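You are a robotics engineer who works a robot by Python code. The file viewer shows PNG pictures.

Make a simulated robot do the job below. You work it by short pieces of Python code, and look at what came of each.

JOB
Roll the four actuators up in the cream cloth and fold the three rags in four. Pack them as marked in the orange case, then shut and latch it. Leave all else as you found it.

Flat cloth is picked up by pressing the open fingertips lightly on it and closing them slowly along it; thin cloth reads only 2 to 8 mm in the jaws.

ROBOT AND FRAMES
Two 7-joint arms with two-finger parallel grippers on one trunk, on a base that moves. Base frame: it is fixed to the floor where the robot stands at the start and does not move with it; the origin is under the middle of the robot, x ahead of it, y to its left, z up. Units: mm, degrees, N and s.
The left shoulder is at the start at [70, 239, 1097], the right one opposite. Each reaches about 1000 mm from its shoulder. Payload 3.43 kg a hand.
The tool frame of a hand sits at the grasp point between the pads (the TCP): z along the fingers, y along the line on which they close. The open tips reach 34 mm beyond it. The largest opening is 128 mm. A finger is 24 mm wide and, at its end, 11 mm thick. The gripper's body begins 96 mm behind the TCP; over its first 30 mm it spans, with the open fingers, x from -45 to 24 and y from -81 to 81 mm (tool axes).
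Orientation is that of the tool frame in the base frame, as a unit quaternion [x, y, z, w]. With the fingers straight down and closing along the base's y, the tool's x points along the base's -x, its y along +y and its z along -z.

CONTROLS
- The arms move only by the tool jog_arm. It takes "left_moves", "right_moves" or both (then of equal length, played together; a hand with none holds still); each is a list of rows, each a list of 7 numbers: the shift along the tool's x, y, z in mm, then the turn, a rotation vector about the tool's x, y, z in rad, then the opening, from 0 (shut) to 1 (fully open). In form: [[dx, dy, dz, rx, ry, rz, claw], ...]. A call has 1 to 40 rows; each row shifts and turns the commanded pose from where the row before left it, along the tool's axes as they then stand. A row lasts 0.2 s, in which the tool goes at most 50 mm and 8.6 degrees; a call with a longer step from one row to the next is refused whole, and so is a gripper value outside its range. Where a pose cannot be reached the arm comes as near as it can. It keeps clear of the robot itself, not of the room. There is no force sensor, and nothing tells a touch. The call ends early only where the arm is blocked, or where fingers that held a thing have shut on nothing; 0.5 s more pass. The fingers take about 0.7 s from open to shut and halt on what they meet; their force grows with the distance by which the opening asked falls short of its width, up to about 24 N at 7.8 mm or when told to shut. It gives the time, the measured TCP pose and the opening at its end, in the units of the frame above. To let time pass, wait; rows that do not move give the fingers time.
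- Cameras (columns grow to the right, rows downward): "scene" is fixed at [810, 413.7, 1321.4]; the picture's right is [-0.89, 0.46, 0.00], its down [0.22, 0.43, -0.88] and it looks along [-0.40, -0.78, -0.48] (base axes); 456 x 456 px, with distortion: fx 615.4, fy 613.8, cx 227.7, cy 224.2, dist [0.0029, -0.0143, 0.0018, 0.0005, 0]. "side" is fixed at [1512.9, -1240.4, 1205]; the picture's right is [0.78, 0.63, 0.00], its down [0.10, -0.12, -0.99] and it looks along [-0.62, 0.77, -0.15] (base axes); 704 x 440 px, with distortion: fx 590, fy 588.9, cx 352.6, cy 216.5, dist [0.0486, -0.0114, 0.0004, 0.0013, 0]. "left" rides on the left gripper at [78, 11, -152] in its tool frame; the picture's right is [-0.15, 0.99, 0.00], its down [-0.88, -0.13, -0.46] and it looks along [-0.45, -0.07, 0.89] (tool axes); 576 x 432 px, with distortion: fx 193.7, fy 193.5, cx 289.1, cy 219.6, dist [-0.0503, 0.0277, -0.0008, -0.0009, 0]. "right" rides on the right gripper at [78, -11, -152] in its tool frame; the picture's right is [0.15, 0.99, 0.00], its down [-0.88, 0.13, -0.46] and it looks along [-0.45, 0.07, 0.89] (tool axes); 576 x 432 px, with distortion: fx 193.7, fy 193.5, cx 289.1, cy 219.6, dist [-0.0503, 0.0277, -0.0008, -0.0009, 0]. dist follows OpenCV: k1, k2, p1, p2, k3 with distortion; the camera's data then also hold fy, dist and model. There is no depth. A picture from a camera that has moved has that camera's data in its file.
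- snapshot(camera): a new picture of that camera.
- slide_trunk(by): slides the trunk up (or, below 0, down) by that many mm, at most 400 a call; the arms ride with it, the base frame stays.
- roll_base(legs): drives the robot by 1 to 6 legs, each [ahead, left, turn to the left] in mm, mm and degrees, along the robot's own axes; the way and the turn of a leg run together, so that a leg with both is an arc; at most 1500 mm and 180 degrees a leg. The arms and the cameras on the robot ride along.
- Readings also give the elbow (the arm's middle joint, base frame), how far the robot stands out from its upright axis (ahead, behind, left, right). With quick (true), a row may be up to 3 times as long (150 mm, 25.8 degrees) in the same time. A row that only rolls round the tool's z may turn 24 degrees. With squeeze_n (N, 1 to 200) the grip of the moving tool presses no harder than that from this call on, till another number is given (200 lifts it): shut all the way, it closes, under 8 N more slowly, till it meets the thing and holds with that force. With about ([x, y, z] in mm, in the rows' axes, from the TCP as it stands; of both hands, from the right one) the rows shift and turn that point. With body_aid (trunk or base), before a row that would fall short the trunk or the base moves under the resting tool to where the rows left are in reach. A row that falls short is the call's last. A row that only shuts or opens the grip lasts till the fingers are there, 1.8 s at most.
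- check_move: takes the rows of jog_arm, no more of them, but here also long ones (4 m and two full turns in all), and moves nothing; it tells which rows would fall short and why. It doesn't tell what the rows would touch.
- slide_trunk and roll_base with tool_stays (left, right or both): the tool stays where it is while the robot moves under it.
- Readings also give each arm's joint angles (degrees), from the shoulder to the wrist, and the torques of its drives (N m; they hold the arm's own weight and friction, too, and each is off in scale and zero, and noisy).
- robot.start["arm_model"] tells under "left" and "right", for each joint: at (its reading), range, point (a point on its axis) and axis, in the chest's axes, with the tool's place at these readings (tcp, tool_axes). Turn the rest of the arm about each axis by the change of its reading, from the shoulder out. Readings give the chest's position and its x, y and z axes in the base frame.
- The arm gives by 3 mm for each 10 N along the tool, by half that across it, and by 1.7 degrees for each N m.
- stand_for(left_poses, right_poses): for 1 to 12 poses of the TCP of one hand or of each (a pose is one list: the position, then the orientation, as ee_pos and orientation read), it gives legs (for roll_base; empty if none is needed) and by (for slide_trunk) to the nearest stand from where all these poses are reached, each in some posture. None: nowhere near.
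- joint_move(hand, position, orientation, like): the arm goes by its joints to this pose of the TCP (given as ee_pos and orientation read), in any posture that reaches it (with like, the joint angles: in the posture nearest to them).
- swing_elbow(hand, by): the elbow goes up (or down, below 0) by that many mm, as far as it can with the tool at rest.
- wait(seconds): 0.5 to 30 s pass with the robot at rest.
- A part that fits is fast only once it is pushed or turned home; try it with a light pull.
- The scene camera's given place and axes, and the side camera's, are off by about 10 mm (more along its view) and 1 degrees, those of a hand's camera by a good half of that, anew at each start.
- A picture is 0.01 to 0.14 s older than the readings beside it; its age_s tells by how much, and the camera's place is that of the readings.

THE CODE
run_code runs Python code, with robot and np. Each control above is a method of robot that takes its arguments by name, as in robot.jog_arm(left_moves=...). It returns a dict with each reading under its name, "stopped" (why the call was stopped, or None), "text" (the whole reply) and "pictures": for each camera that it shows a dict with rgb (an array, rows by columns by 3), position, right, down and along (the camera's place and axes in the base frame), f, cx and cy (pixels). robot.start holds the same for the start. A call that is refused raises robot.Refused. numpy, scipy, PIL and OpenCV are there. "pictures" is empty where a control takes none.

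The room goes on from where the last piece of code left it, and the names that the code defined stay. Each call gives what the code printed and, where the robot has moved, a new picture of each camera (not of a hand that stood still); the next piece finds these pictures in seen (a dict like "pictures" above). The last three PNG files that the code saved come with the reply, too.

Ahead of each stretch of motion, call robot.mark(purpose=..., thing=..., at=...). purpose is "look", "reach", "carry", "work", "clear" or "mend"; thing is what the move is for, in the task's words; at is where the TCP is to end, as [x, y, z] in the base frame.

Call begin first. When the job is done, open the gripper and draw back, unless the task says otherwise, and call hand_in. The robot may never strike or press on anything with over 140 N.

Request:
begin()

```text
The code runs in /workdir/runs/start0.
t: 0.0
left_ee_pos: [654.2, 88.0, 1060.4]
left_orientation: [0.0, 1.0, 0.001, -0.001]
left_opening: 128.1
left_joint angles: [100.9, 19.8, -75.5, 79.9, -82.8, 109.5, -117.4]
left_joint torques: [20.48, -1.87, 14.39, -4.18, -0.02, -0.34, -0.4]
left_elbow: [475.0, 355.0, 1183.0]
right_ee_pos: [610.3, -353.9, 1064.6]
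right_orientation: [0.0, 1.0, 0.001, 0.0]
right_opening: 128.1
right_joint angles: [99.2, 49.2, -71.2, 91.5, -82.8, 115.3, -135.1]
right_joint torques: [24.13, -2.91, 9.82, 3.49, -0.14, 0.01, -0.05]
right_elbow: [368.0, -544.0, 1156.0]
trunk travel left (down, up): [-577.0, 363.0]
robot x, y, heading: [-2.1, -3.0, -0.0]
stands out: [710.0, 300.0, 440.0, 630.0]
chest position: [5.1, -1.1, 1096.6]
chest axes: [[1.0, 0.0, -0.0046], [0.0, 1.0, 0.001], [0.0046, -0.001, 1.0]]
at 0 s; pictures: scene, right, left, side
```

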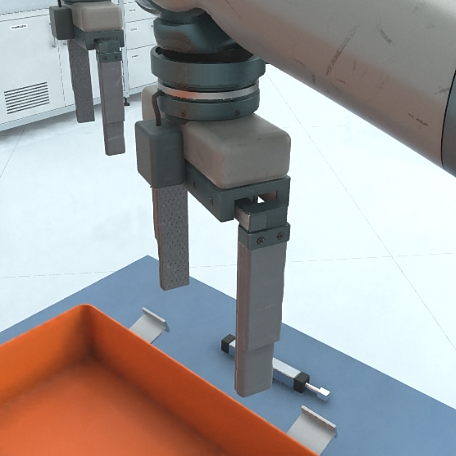

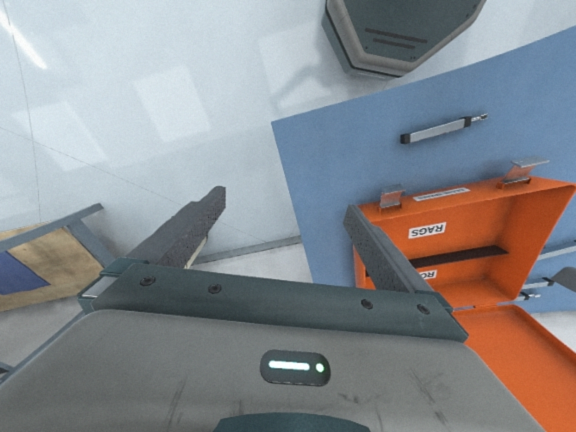

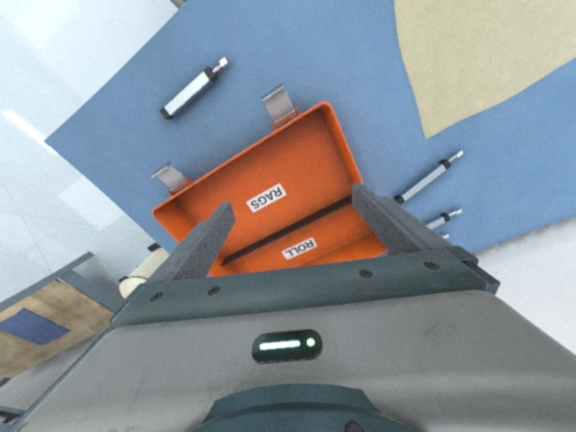

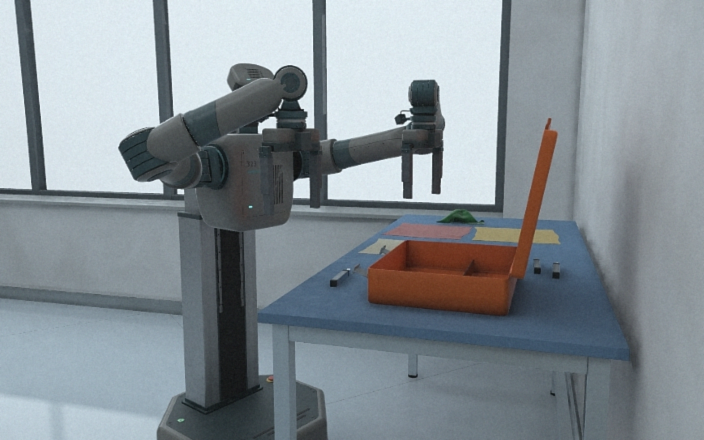

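```python
import cv2, json
from PIL import Image
print(robot.start.keys())
for k,v in robot.start.items():
    if k not in('pictures',): print(k, v)
for k,p in robot.start['pictures'].items():
    print(k, {a:b for a,b in p.items() if a!='rgb'})
P=robot.start['pictures']
def up(rgb,name,s=2,box=None):
    im=Image.fromarray(rgb)
    if box: im=im.crop(box)
    im=im.resize((int(im.width*s),int(im.height*s)),Image.BICUBIC); im.save(name)
up(P['side']['rgb'],'a.png',4,(240,180,650,380))
up(P['left']['rgb'],'b.png',2.5)
up(P['right']['rgb'],'c.png',2.5)
```

```text
dict_keys(['stopped', 'text', 't', 'left_ee_pos', 'left_orientation', 'left_opening', 'left_joint angles', 'left_joint torques', 'left_elbow', 'right_ee_pos', 'right_orientation', 'right_opening', 'right_joint angles', 'right_joint torques', 'right_elbow', 'trunk travel left (down, up)', 'robot x, y, heading', 'stands out', 'chest position', 'chest axes', 'pictures', 'arm_model'])
stopped None
text t: 0.0
left_ee_pos: [654.2, 88.0, 1060.4]
left_orientation: [0.0, 1.0, 0.001, -0.001]
left_opening: 128.1
left_joint angles: [100.9, 19.8, -75.5, 79.9, -82.8, 109.5, -117.4]
left_joint torques: [20.48, -1.87, 14.39, -4.18, -0.02, -0.34, -0.4]
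left_elbow: [475.0, 355.0, 1183.0]
right_ee_pos: [610.3, -353.9, 1064.6]
right_orientation: [0.0, 1.0, 0.001, 0.0]
right_opening: 128.1
right_joint angles: [99.2, 49.2, -71.2, 91.5, -82.8, 115.3, -135.1]
right_joint torques: [24.13, -2.91, 9.82, 3.49, -0.14, 0.01, -0.05]
right_elbow: [368.0, -544.0, 1156.0]
trunk travel left (down, up): [-577.0, 363.0]
robot x, y, heading: [-2.1, -3.0, -0.0]
stands out: [710.0, 300.0, 440.0, 630.0]
chest position: [5.1, -1.1, 1096.6]
chest axes: [[1.0, 0.0, -0.0046], [0.0, 1.0, 0.001], [0.0046, -0.001, 1.0]]
t 0.0
left_ee_pos [654.2, 88.0, 1060.4]
left_orientation [0.0, 1.0, 0.001, -0.001]
left_opening 128.1
left_joint angles [100.9, 19.8, -75.5, 79.9, -82.8, 109.5, -117.4]
left_joint torques [20.48, -1.87, 14.39, -4.18, -0.02, -0.34, -0.4]
left_elbow [475.0, 355.0, 1183.0]
right_ee_pos [610.3, -353.9, 1064.6]
right_orientation [0.0, 1.0, 0.001, 0.0]
right_opening 128.1
right_joint angles [99.2, 49.2, -71.2, 91.5, -82.8, 115.3, -135.1]
right_joint torques [24.13, -2.91, 9.82, 3.49, -0.14, 0.01, -0.05]
right_elbow [368.0, -544.0, 1156.0]
trunk travel left (down, up) [-577.0, 363.0]
robot x, y, heading [-2.1, -3.0, -0.0]
stands out [710.0, 300.0, 440.0, 630.0]
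chest position [5.1, -1.1, 1096.6]
chest axes [[1.0, 0.0, -0.0046], [0.0, 1.0, 0.001], [0.0046, -0.001, 1.0]]
arm_model {'left': {'at': [100.92, 19.78, -75.53, 79.9, -82.81, 109.46, -117.4], 'range': [[-66.0, 170.0], [-23.0, 147.0], [-147.0, 147.0], [2.0, 144.0], [-164.0, 164.0], [-115.0, 115.0], [-172.0, 172.0]], 'point': [[64.9, 164.4, 0.5], [64.9, 240.6, 0.4], [183.6, 284.1, 23.8], [469.3, 355.9, 88.6], [543.8, 281.8, 128.9], [642.4, 90.1, 206.0], [642.8, 90.1, 151.0]], 'axis': [[0.0, -1.0, 0.001], [-0.194, 0.001, 0.981], [-0.9231, -0.3386, -0.1822], [0.2708, -0.2361, -0.9332], [-0.4307, 0.8373, -0.3368], [0.888, 0.4597, 0.0074], [-0.0083, 0.0, 1.0]], 'slides': [False, False, False, False, False, False, False], 'tcp': [644.3, 90.1, -30.0], 'tool_axes': [[-1.0, 0.0006, -0.0083], [0.0006, 1.0, 0.0], [0.0083, 0.0, -1.0]]}, 'right': {'at': [99.19, 49.2, -71.2, 91.51, -82.82, 115.28, -135.1], 'range': [[-66.0, 170.0], [-23.0, 147.0], [-147.0, 147.0], [2.0, 144.0], [-164.0, 164.0], [-115.0, 115.0], [-172.0, 172.0]], 'point': [[64.9, -162.2, 0.8], [64.9, -238.3, 0.9], [147.8, -335.6, 14.8], [362.4, -542.4, 61.4], [452.6, -497.7, 111.8], [598.3, -351.5, 210.7], [598.8, -351.6, 155.7]], 'axis': [[0.0, -1.0, 0.001], [0.1642, -0.001, -0.9864], [0.6445, -0.7569, 0.1081], [-0.3961, -0.2096, 0.894], [0.6368, 0.6387, 0.4319], [-0.7058, 0.7083, -0.0069], [0.0087, -0.001, -1.0]], 'slides': [False, False, False, False, False, False, False], 'tcp': [600.4, -351.8, -25.3], 'tool_axes': [[-1.0, 0.0001, -0.0087], [0.0001, 1.0, -0.001], [0.0087, -0.001, -1.0]]}}
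scene {'position': array([ 810. ,  413.7, 1321.4]), 'right': array([-0.8904,  0.4551,  0.    ]), 'down': array([ 0.2182,  0.4269, -0.8776]), 'along': array([-0.3994, -0.7814, -0.4794]), 'f': 615.4, 'cx': 227.7, 'cy': 224.2, 'fy': 613.8, 'dist': array([ 0.0029, -0.0143,  0.0018,  0.0005,  0.    ]), 'model': 'radial', 'age_s': 0.046}
right {'position': array([ 532.7, -365.8, 1216.7]), 'right': array([-1.471e-01,  9.891e-01, -1.000e-04]), 'down': array([0.8806, 0.131 , 0.4554]), 'along': array([ 0.4505,  0.0669, -0.8903]), 'f': 193.7, 'cx': 289.1, 'cy': 219.6, 'fy': 193.5, 'dist': array([-0.0503,  0.0277, -0.0008, -0.0009,  0.    ]), 'model': 'radial', 'age_s': 0.03}
left {'position': array([ 576.8,   98.7, 1212.1]), 'right': array([1.461e-01, 9.892e-01, 9.000e-04]), 'down': array([ 0.8809, -0.1305,  0.455 ]), 'along': array([ 0.4502, -0.0657, -0.8905]), 'f': 193.7, 'cx': 289.1, 'cy': 219.6, 'fy': 193.5, 'dist': array([-0.0503,  0.0277, -0.0008, -0.0009,  0.    ]), 'model': 'radial', 'age_s': 0.05}
side {'position': array([ 1512.9, -1240.4,  1205. ]), 'right': array([0.7751, 0.6318, 0.    ]), 'down': array([ 0.0975, -0.1197, -0.988 ]), 'along': array([-0.6242,  0.7658, -0.1544]), 'f': 590.0, 'cx': 352.6, 'cy': 216.5, 'fy': 588.9, 'dist': array([ 0.0486, -0.0114,  0.0004,  0.0013,  0.    ]), 'model': 'radial', 'age_s': 0.052}
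at 0 s; pictures: a.png, b.png, c.png
```

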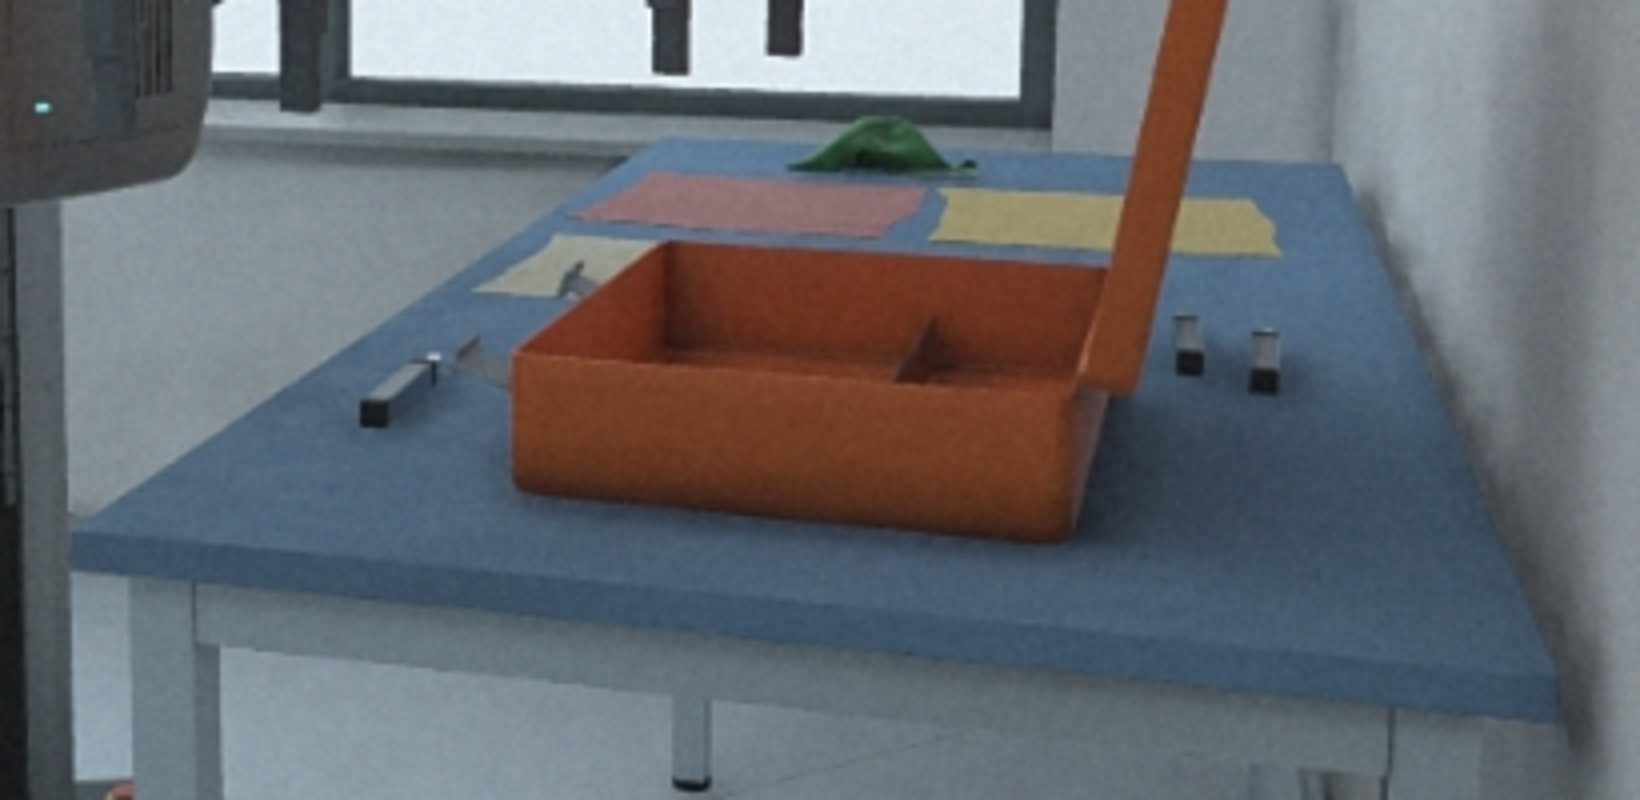

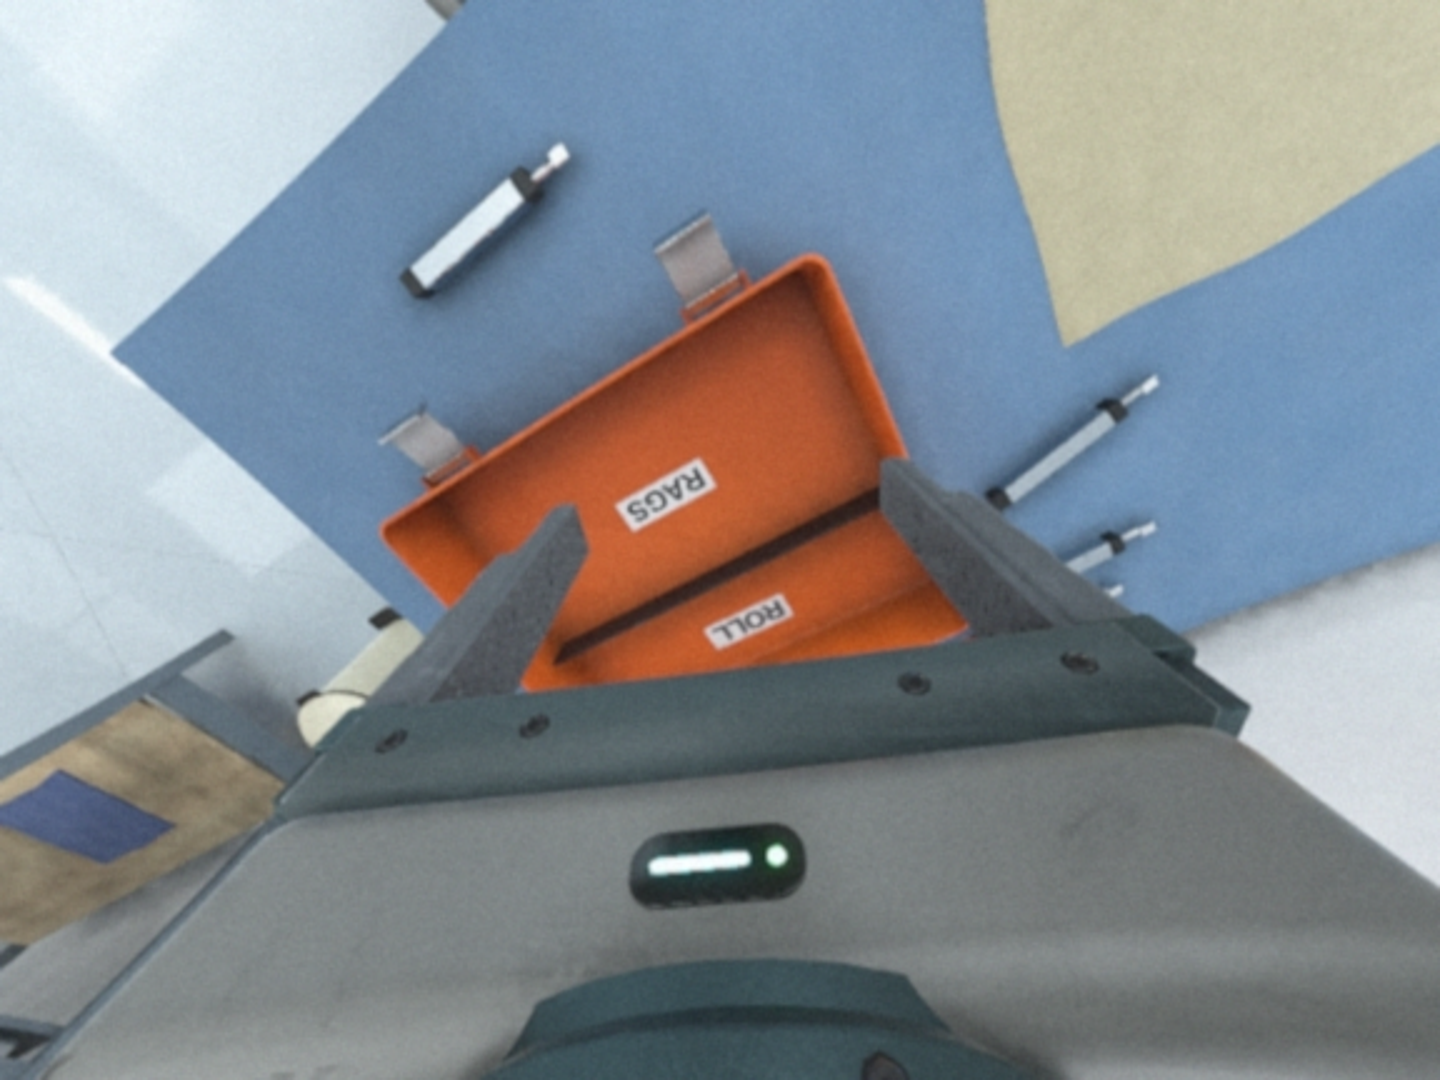

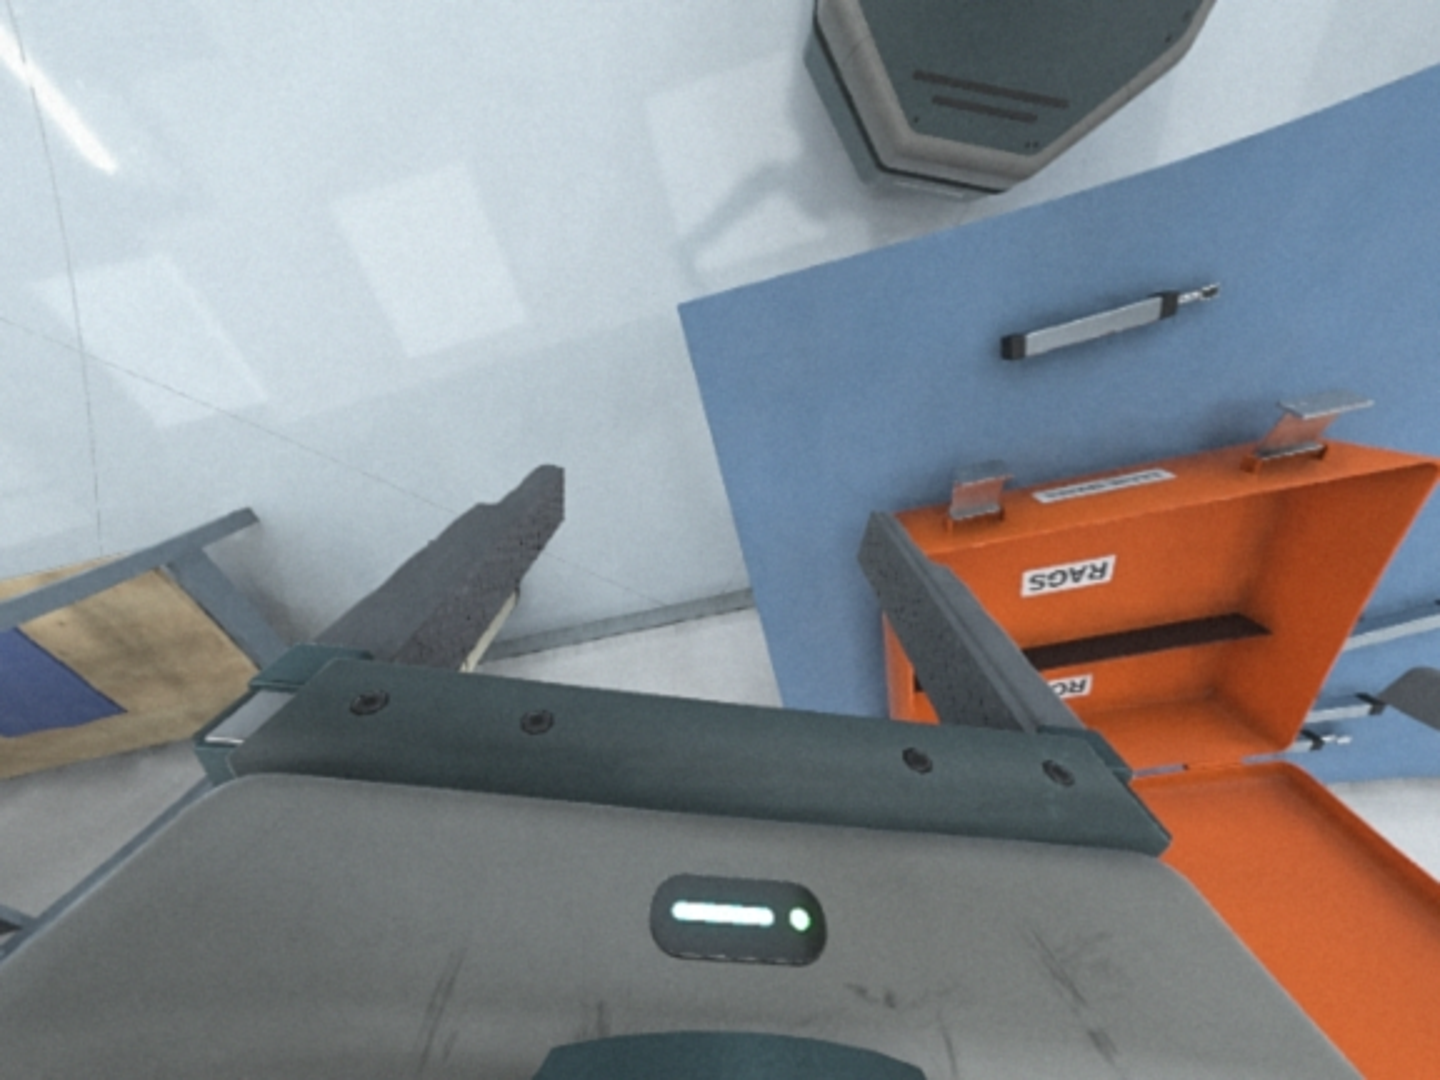

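```python
from scipy.spatial.transform import Rotation as Rot
np.set_printoptions(precision=1,suppress=True,linewidth=150)
def Kd(p): return np.array([[p['f'],0,p['cx']],[0,p['fy'],p['cy']],[0,0,1.]]),np.array(p['dist'],float)
def CR(p): return np.array([p['right'],p['down'],p['along']],float).T
def ray(p,u,v):
    K,d=Kd(p)
    x=cv2.undistortPointsIter(np.array([[[u,v]]],float),K,d,None,None,(3,100,1e-9))[0,0]
    r=CR(p)@np.array([x[0],x[1],1.]); return np.array(p['position'],float),r/np.linalg.norm(r)
def onz(p,u,v,z):
    o,r=ray(p,u,v); return o+r*(z-o[2])/r[2]
def proj(p,X):
    K,d=Kd(p); X=np.atleast_2d(np.array(X,float))
    c=(X-np.array(p['position']))@CR(p)
    x=c[:,0]/c[:,2]; y=c[:,1]/c[:,2]; r2=x*x+y*y
    k=1+d[0]*r2+d[1]*r2*r2+d[4]*r2**3
    xd=x*k+2*d[2]*x*y+d[3]*(r2+2*x*x); yd=y*k+d[2]*(r2+2*y*y)+2*d[3]*x*y
    uv=np.stack([K[0,0]*xd+K[0,2],K[1,1]*yd+K[1,2]],1)
    uv[c[:,2]<=1]=-1e4
    return uv
def tri(obs):
    A=np.zeros((3,3));b=np.zeros(3);rs=[]
    for p,u,v in obs:
        o,r=ray(p,u,v);M=np.eye(3)-np.outer(r,r);A+=M;b+=M@o;rs.append((o,M))
    X=np.linalg.solve(A,b)
    return X,[round(float(np.linalg.norm(M@(X-o))),1) for o,M in rs]
L=lambda u,v:(P['left'],u/2.5-.5,v/2.5-.5)
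R_=lambda u,v:(P['right'],u/2.5-.5,v/2.5-.5)
S=lambda u,v:(P['side'],240+u/4-.5,180+v/4-.5)
C=lambda u,v:(P['scene'],u,v)
print('table corner',tri([L(112,353),R_(679,305),S(73,533),C(147,255)]))
print('table corner LR',tri([L(112,353),R_(679,305)]))
print('case FL top',tri([L(820,257),R_(1438,465),S(668,242)]))
print('case FR top',tri([L(381,528),S(516,352),C(84,304)]))
print('act1 tip',tri([L(560,153),R_(1212,291),S(433,358),C(325,393)]))
print('act1 back',tri([L(413,283),R_(1012,345),S(375,402),C(227,340)]))
print('label rags',tri([L(666,494),R_(1068,577)]))
print('divider end',tri([R_(1270,631),S(934,319)]))
```

```text
table corner (array([ 541.7, -396.8,  794.2]), [3.9, 5.6, 9.7, 8.3])
table corner LR (array([ 539. , -401.6,  784.9]), [1.2, 1.2])
case FL top (array([563.3, 164.1, 870.9]), [5.5, 0.7, 5.7])
case FR top (array([ 692.7, -186.5,  881.4]), [6.2, 8.3, 10.0])
act1 tip (array([471.7,   1. , 806.8]), [3.9, 4.5, 10.3, 8.2])
act1 back (array([ 530.1, -130.7,  809.3]), [5.3, 7.2, 10.9, 8.6])
label rags (array([725.1,  23.2, 791.8]), [1.1, 1.1])
divider end (array([745. , 234.6, 824.6]), [4.5, 4.5])
at 0 s; pictures: none, as the robot has not moved
```

```python
ZT=785
for n,o in [('L',[L(112,353),L(462,5),L(390,605),L(1195,635),L(1439,540)]),('R',[R_(679,305),R_(1439,65),R_(780,705),R_(1439,778)]),('S',[S(73,533),S(660,139),S(1338,166),S(1558,675)])]:
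    print(n,[onz(*a,ZT)[:2] for a in o])
for n,o in [('pink',[S(565,217),S(655,173),S(928,188),S(885,237)]),('yel',[S(930,240),S(942,188),S(1255,200),S(1282,255)]),('green',[S(785,170),S(975,173)]),('cream',[S(472,292),S(553,236),L(1065,346),L(985,5),L(1439,145)])]:
    print(n,[onz(*a,ZT)[:2] for a in o])
```

```text
L [array([ 540.3, -401.7]), array([386. , -39.5]), array([ 805.8, -295.8]), array([976.1, 573.7]), array([884.1, 753.8])]
R [array([ 537.8, -401.5]), array([344.3,  63.7]), array([ 948.9, -235.6]), array([941.1, 618.3])]
S [array([ 537.5, -381.9]), array([ -38.7, 1051.1]), array([ 643.8, 1355. ]), array([1237. ,  -77.4])]
pink [array([174.1, 575. ]), array([ 94.9, 845.2]), array([367.2, 945.9]), array([463.5, 681.3])]
yel [array([502.5, 694.7]), array([378.4, 955. ]), array([ 653.4, 1089.8]), array([775.4, 830.6])]
green [array([192.8, 950.9]), array([ 361., 1063.])]
cream [array([316.5, 253.1]), array([223. , 490.2]), array([645.9, 375.4]), array([433.8, 287.5]), array([562.1, 585.6])]
at 0 s; pictures: none, as the robot has not moved
```

```python
TH=np.radians(22.6)
RT=Rot.from_euler('z',TH).as_matrix()
def T2B(x): return np.asarray(x,float)@RT.T
def B2T(x): return np.asarray(x,float)@RT
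from PIL import ImageDraw
def ortho(p,u0,u1,v0,v1,z=None,s=1.0,grid=50,name=None,lab=True):
    z=ZT if z is None else z
    W=int((v1-v0)*s);H=int((u1-u0)*s)
    vv,uu=np.meshgrid(v1-(np.arange(W)+.5)/s,u1-(np.arange(H)+.5)/s)
    X=T2B(np.stack([uu.ravel(),vv.ravel(),np.full(uu.size,z)],1))
    uv=proj(p,X).astype(np.float32)
    c=(X-np.array(p['position']))@CR(p); bad=(c[:,0]**2+c[:,1]**2)>(2.1*c[:,2])**2
    uv[bad]=-1e4
    im=cv2.remap(p['rgb'],uv[:,0].reshape(H,W),uv[:,1].reshape(H,W),cv2.INTER_CUBIC)
    im=Image.fromarray(im)
    if grid:
        d=ImageDraw.Draw(im,'RGBA')
        for u in np.arange(np.ceil(u0/grid)*grid,u1,grid):
            y=(u1-u)*s; d.line([(0,y),(W,y)],fill=(255,255,255,60)); d.text((2,y-11),str(int(u)),fill=(255,255,0,255))
        for v in np.arange(np.ceil(v0/grid)*grid,v1,grid):
            x=(v1-v)*s; d.line([(x,0),(x,H)],fill=(255,255,255,60)); d.text((x+2,2),str(int(v)),fill=(255,255,0,255))
    if name: im.save(name)
    return im
ortho(P['left'],300,1150,-620,1050,name='a.png')
ortho(P['right'],300,1150,-620,1050,name='b.png')
ortho(P['side'],300,1150,-620,1050,name='c.png')
```

```text
at 0 s; pictures: a.png, b.png, c.png
```

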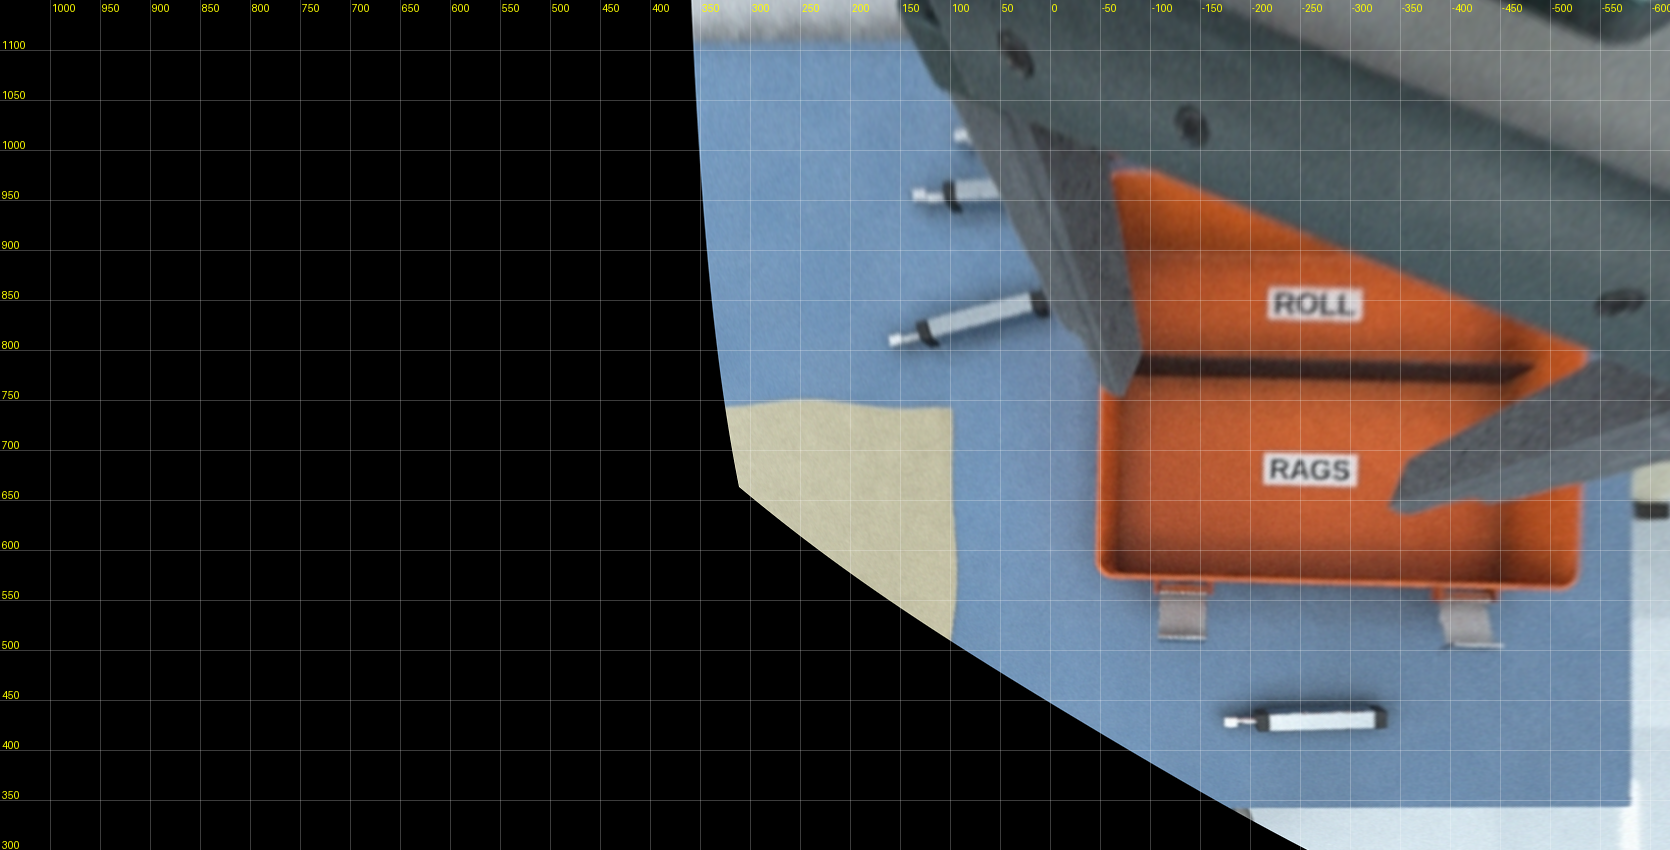

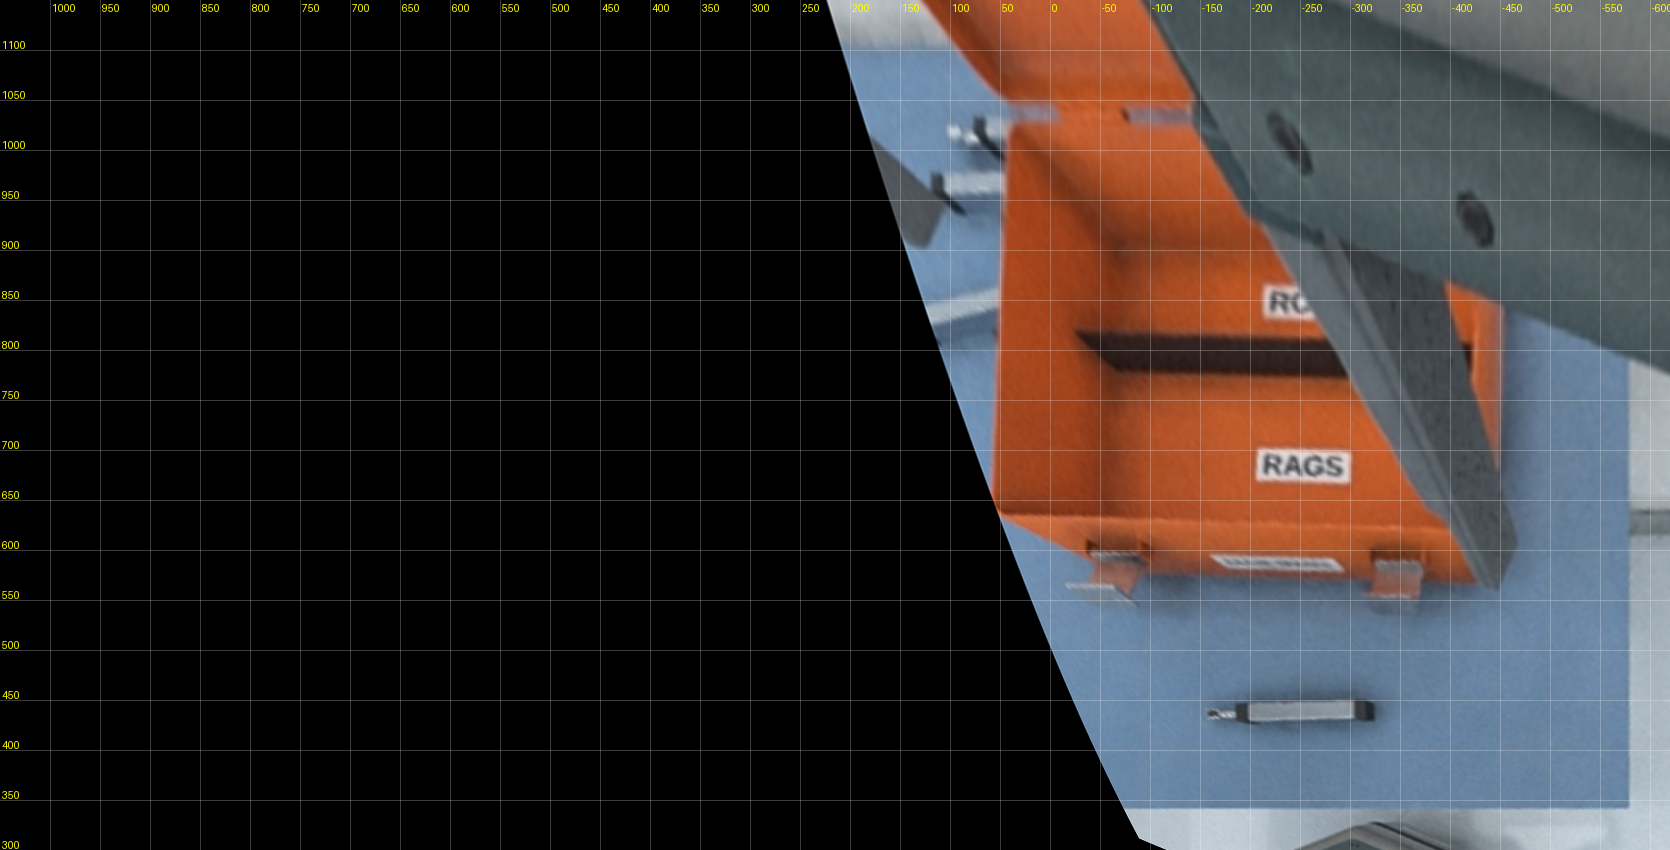

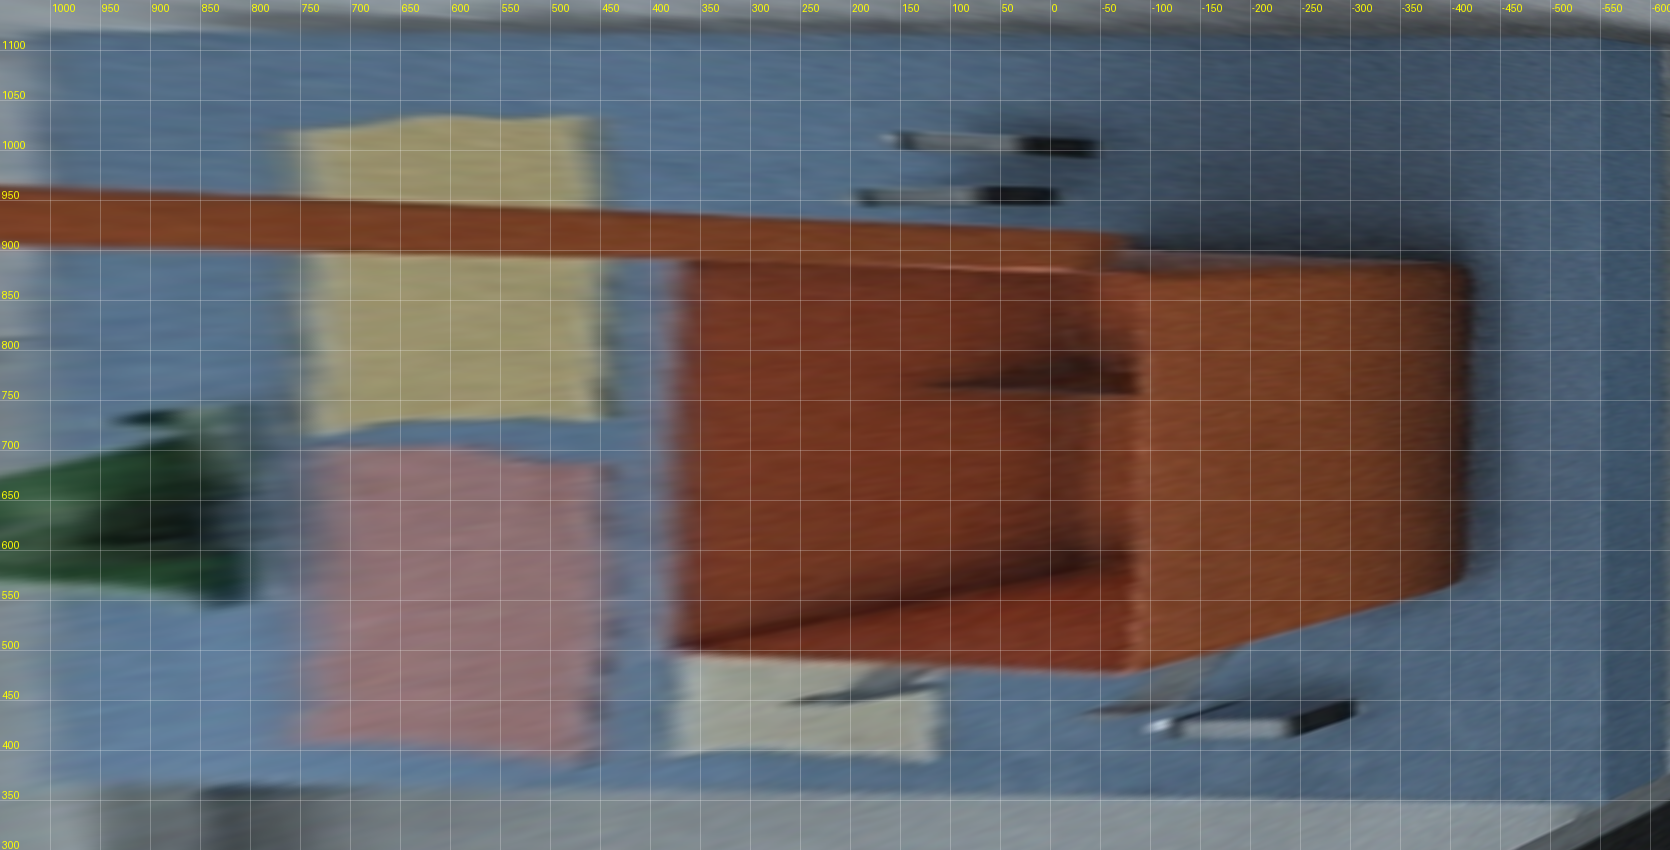

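```python
up(P['side']['rgb'],'a.png',12,(390,195,510,250))
up(P['left']['rgb'],'b.png',6,(0,220,200,400))
up(P['right']['rgb'],'c.png',6,(0,180,220,340))
print(tri([L(175,826),R_(128,713)]))
print(tri([L(60,768),R_(17,627)]))
```

```text
(array([ 1798.6, -1870.7,   228.1]), [8.4, 8.4])
(array([ 1471.3, -1925.7,   257. ]), [0.3, 0.3])
at 0 s; pictures: a.png, b.png, c.png
```

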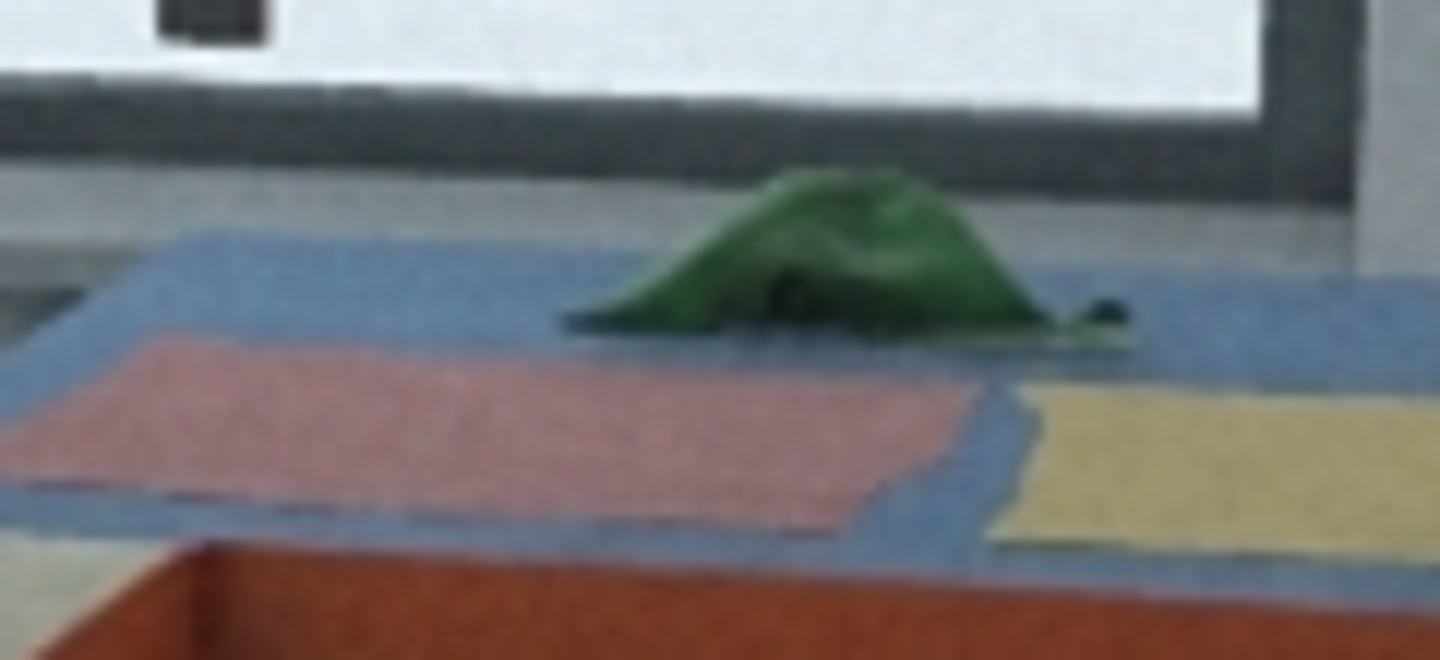

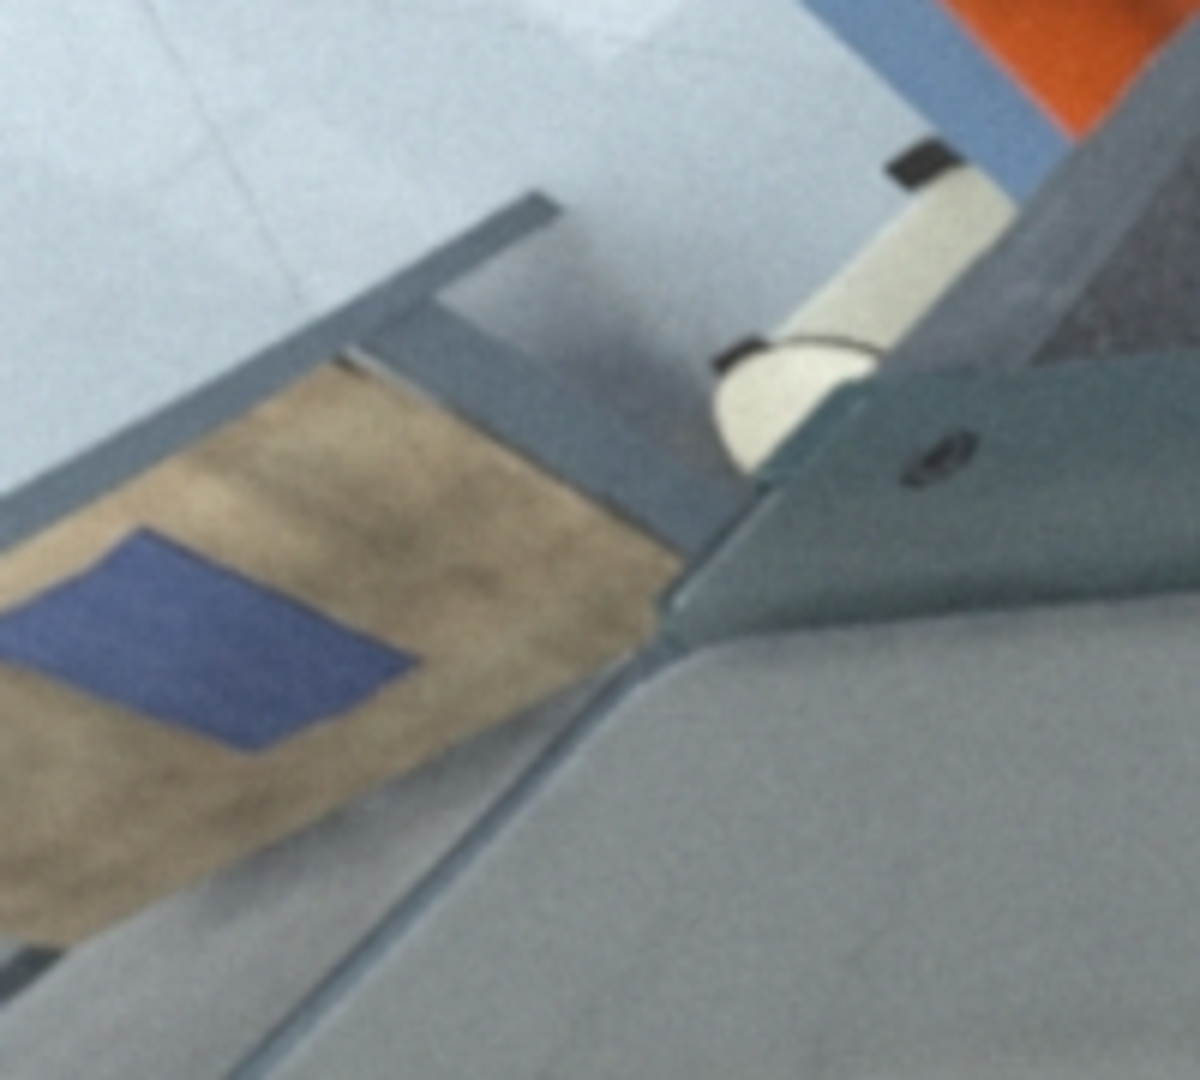

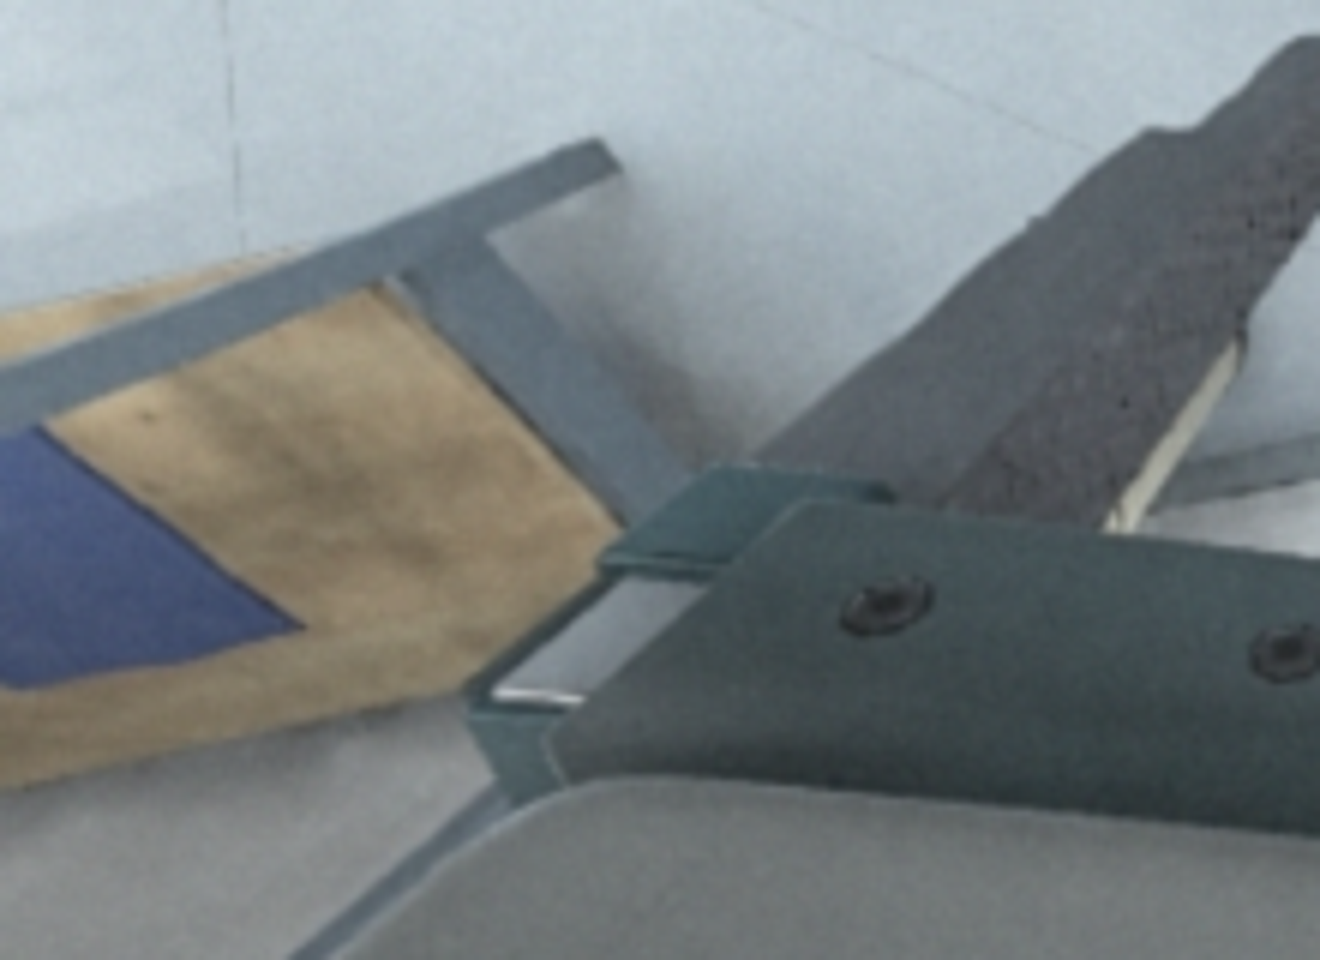

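```python
print([a for a in dir(robot) if not a.startswith('_')])
def overlay(p,segs,name,s=2,box=None,pts=None):
    im=Image.fromarray(p['rgb'])
    if box is None: box=(0,0,im.width,im.height)
    im=im.crop(box); im=im.resize((int(im.width*s),int(im.height*s)),Image.BICUBIC)
    d=ImageDraw.Draw(im,'RGBA')
    f=lambda uv:[((a+.5-box[0])*s,(b+.5-box[1])*s) for a,b in uv]
    for sg in segs:
        sg=np.array(sg,float)
        X=np.concatenate([np.linspace(sg[i],sg[i+1],12) for i in range(len(sg)-1)])
        uv=proj(p,X); uv=uv[uv[:,0]>-5000]
        if len(uv)>1: d.line(f(uv),fill=(0,255,0,170))
    if pts is not None:
        for x,y in f(proj(p,pts)): d.ellipse([x-3,y-3,x+3,y+3],outline=(255,0,255,255))
    im.save(name)
segs=[[[x,0,200],[x,0,1200]] for x in (0,100,200)]+[[[0,0,z],[300,0,z]] for z in (200,300,785,900,1000,1097)]
pts=[[654.2,88+s*69,1026.4] for s in(-1,1)]+[[610.3,-353.9+s*69,1030.6] for s in(-1,1)]+[[475,355,1183],[368,-544,1156],[70,-239,1097]]
overlay(P['side'],segs,'a.png',3,(100,40,600,440),pts)
up(P['side']['rgb'],'b.png',5,(330,100,620,330))
up(P['scene']['rgb'],'c.png',5,(100,270,370,456))
```

```text
['Refused', 'start']
at 0 s; pictures: a.png, b.png, c.png
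```

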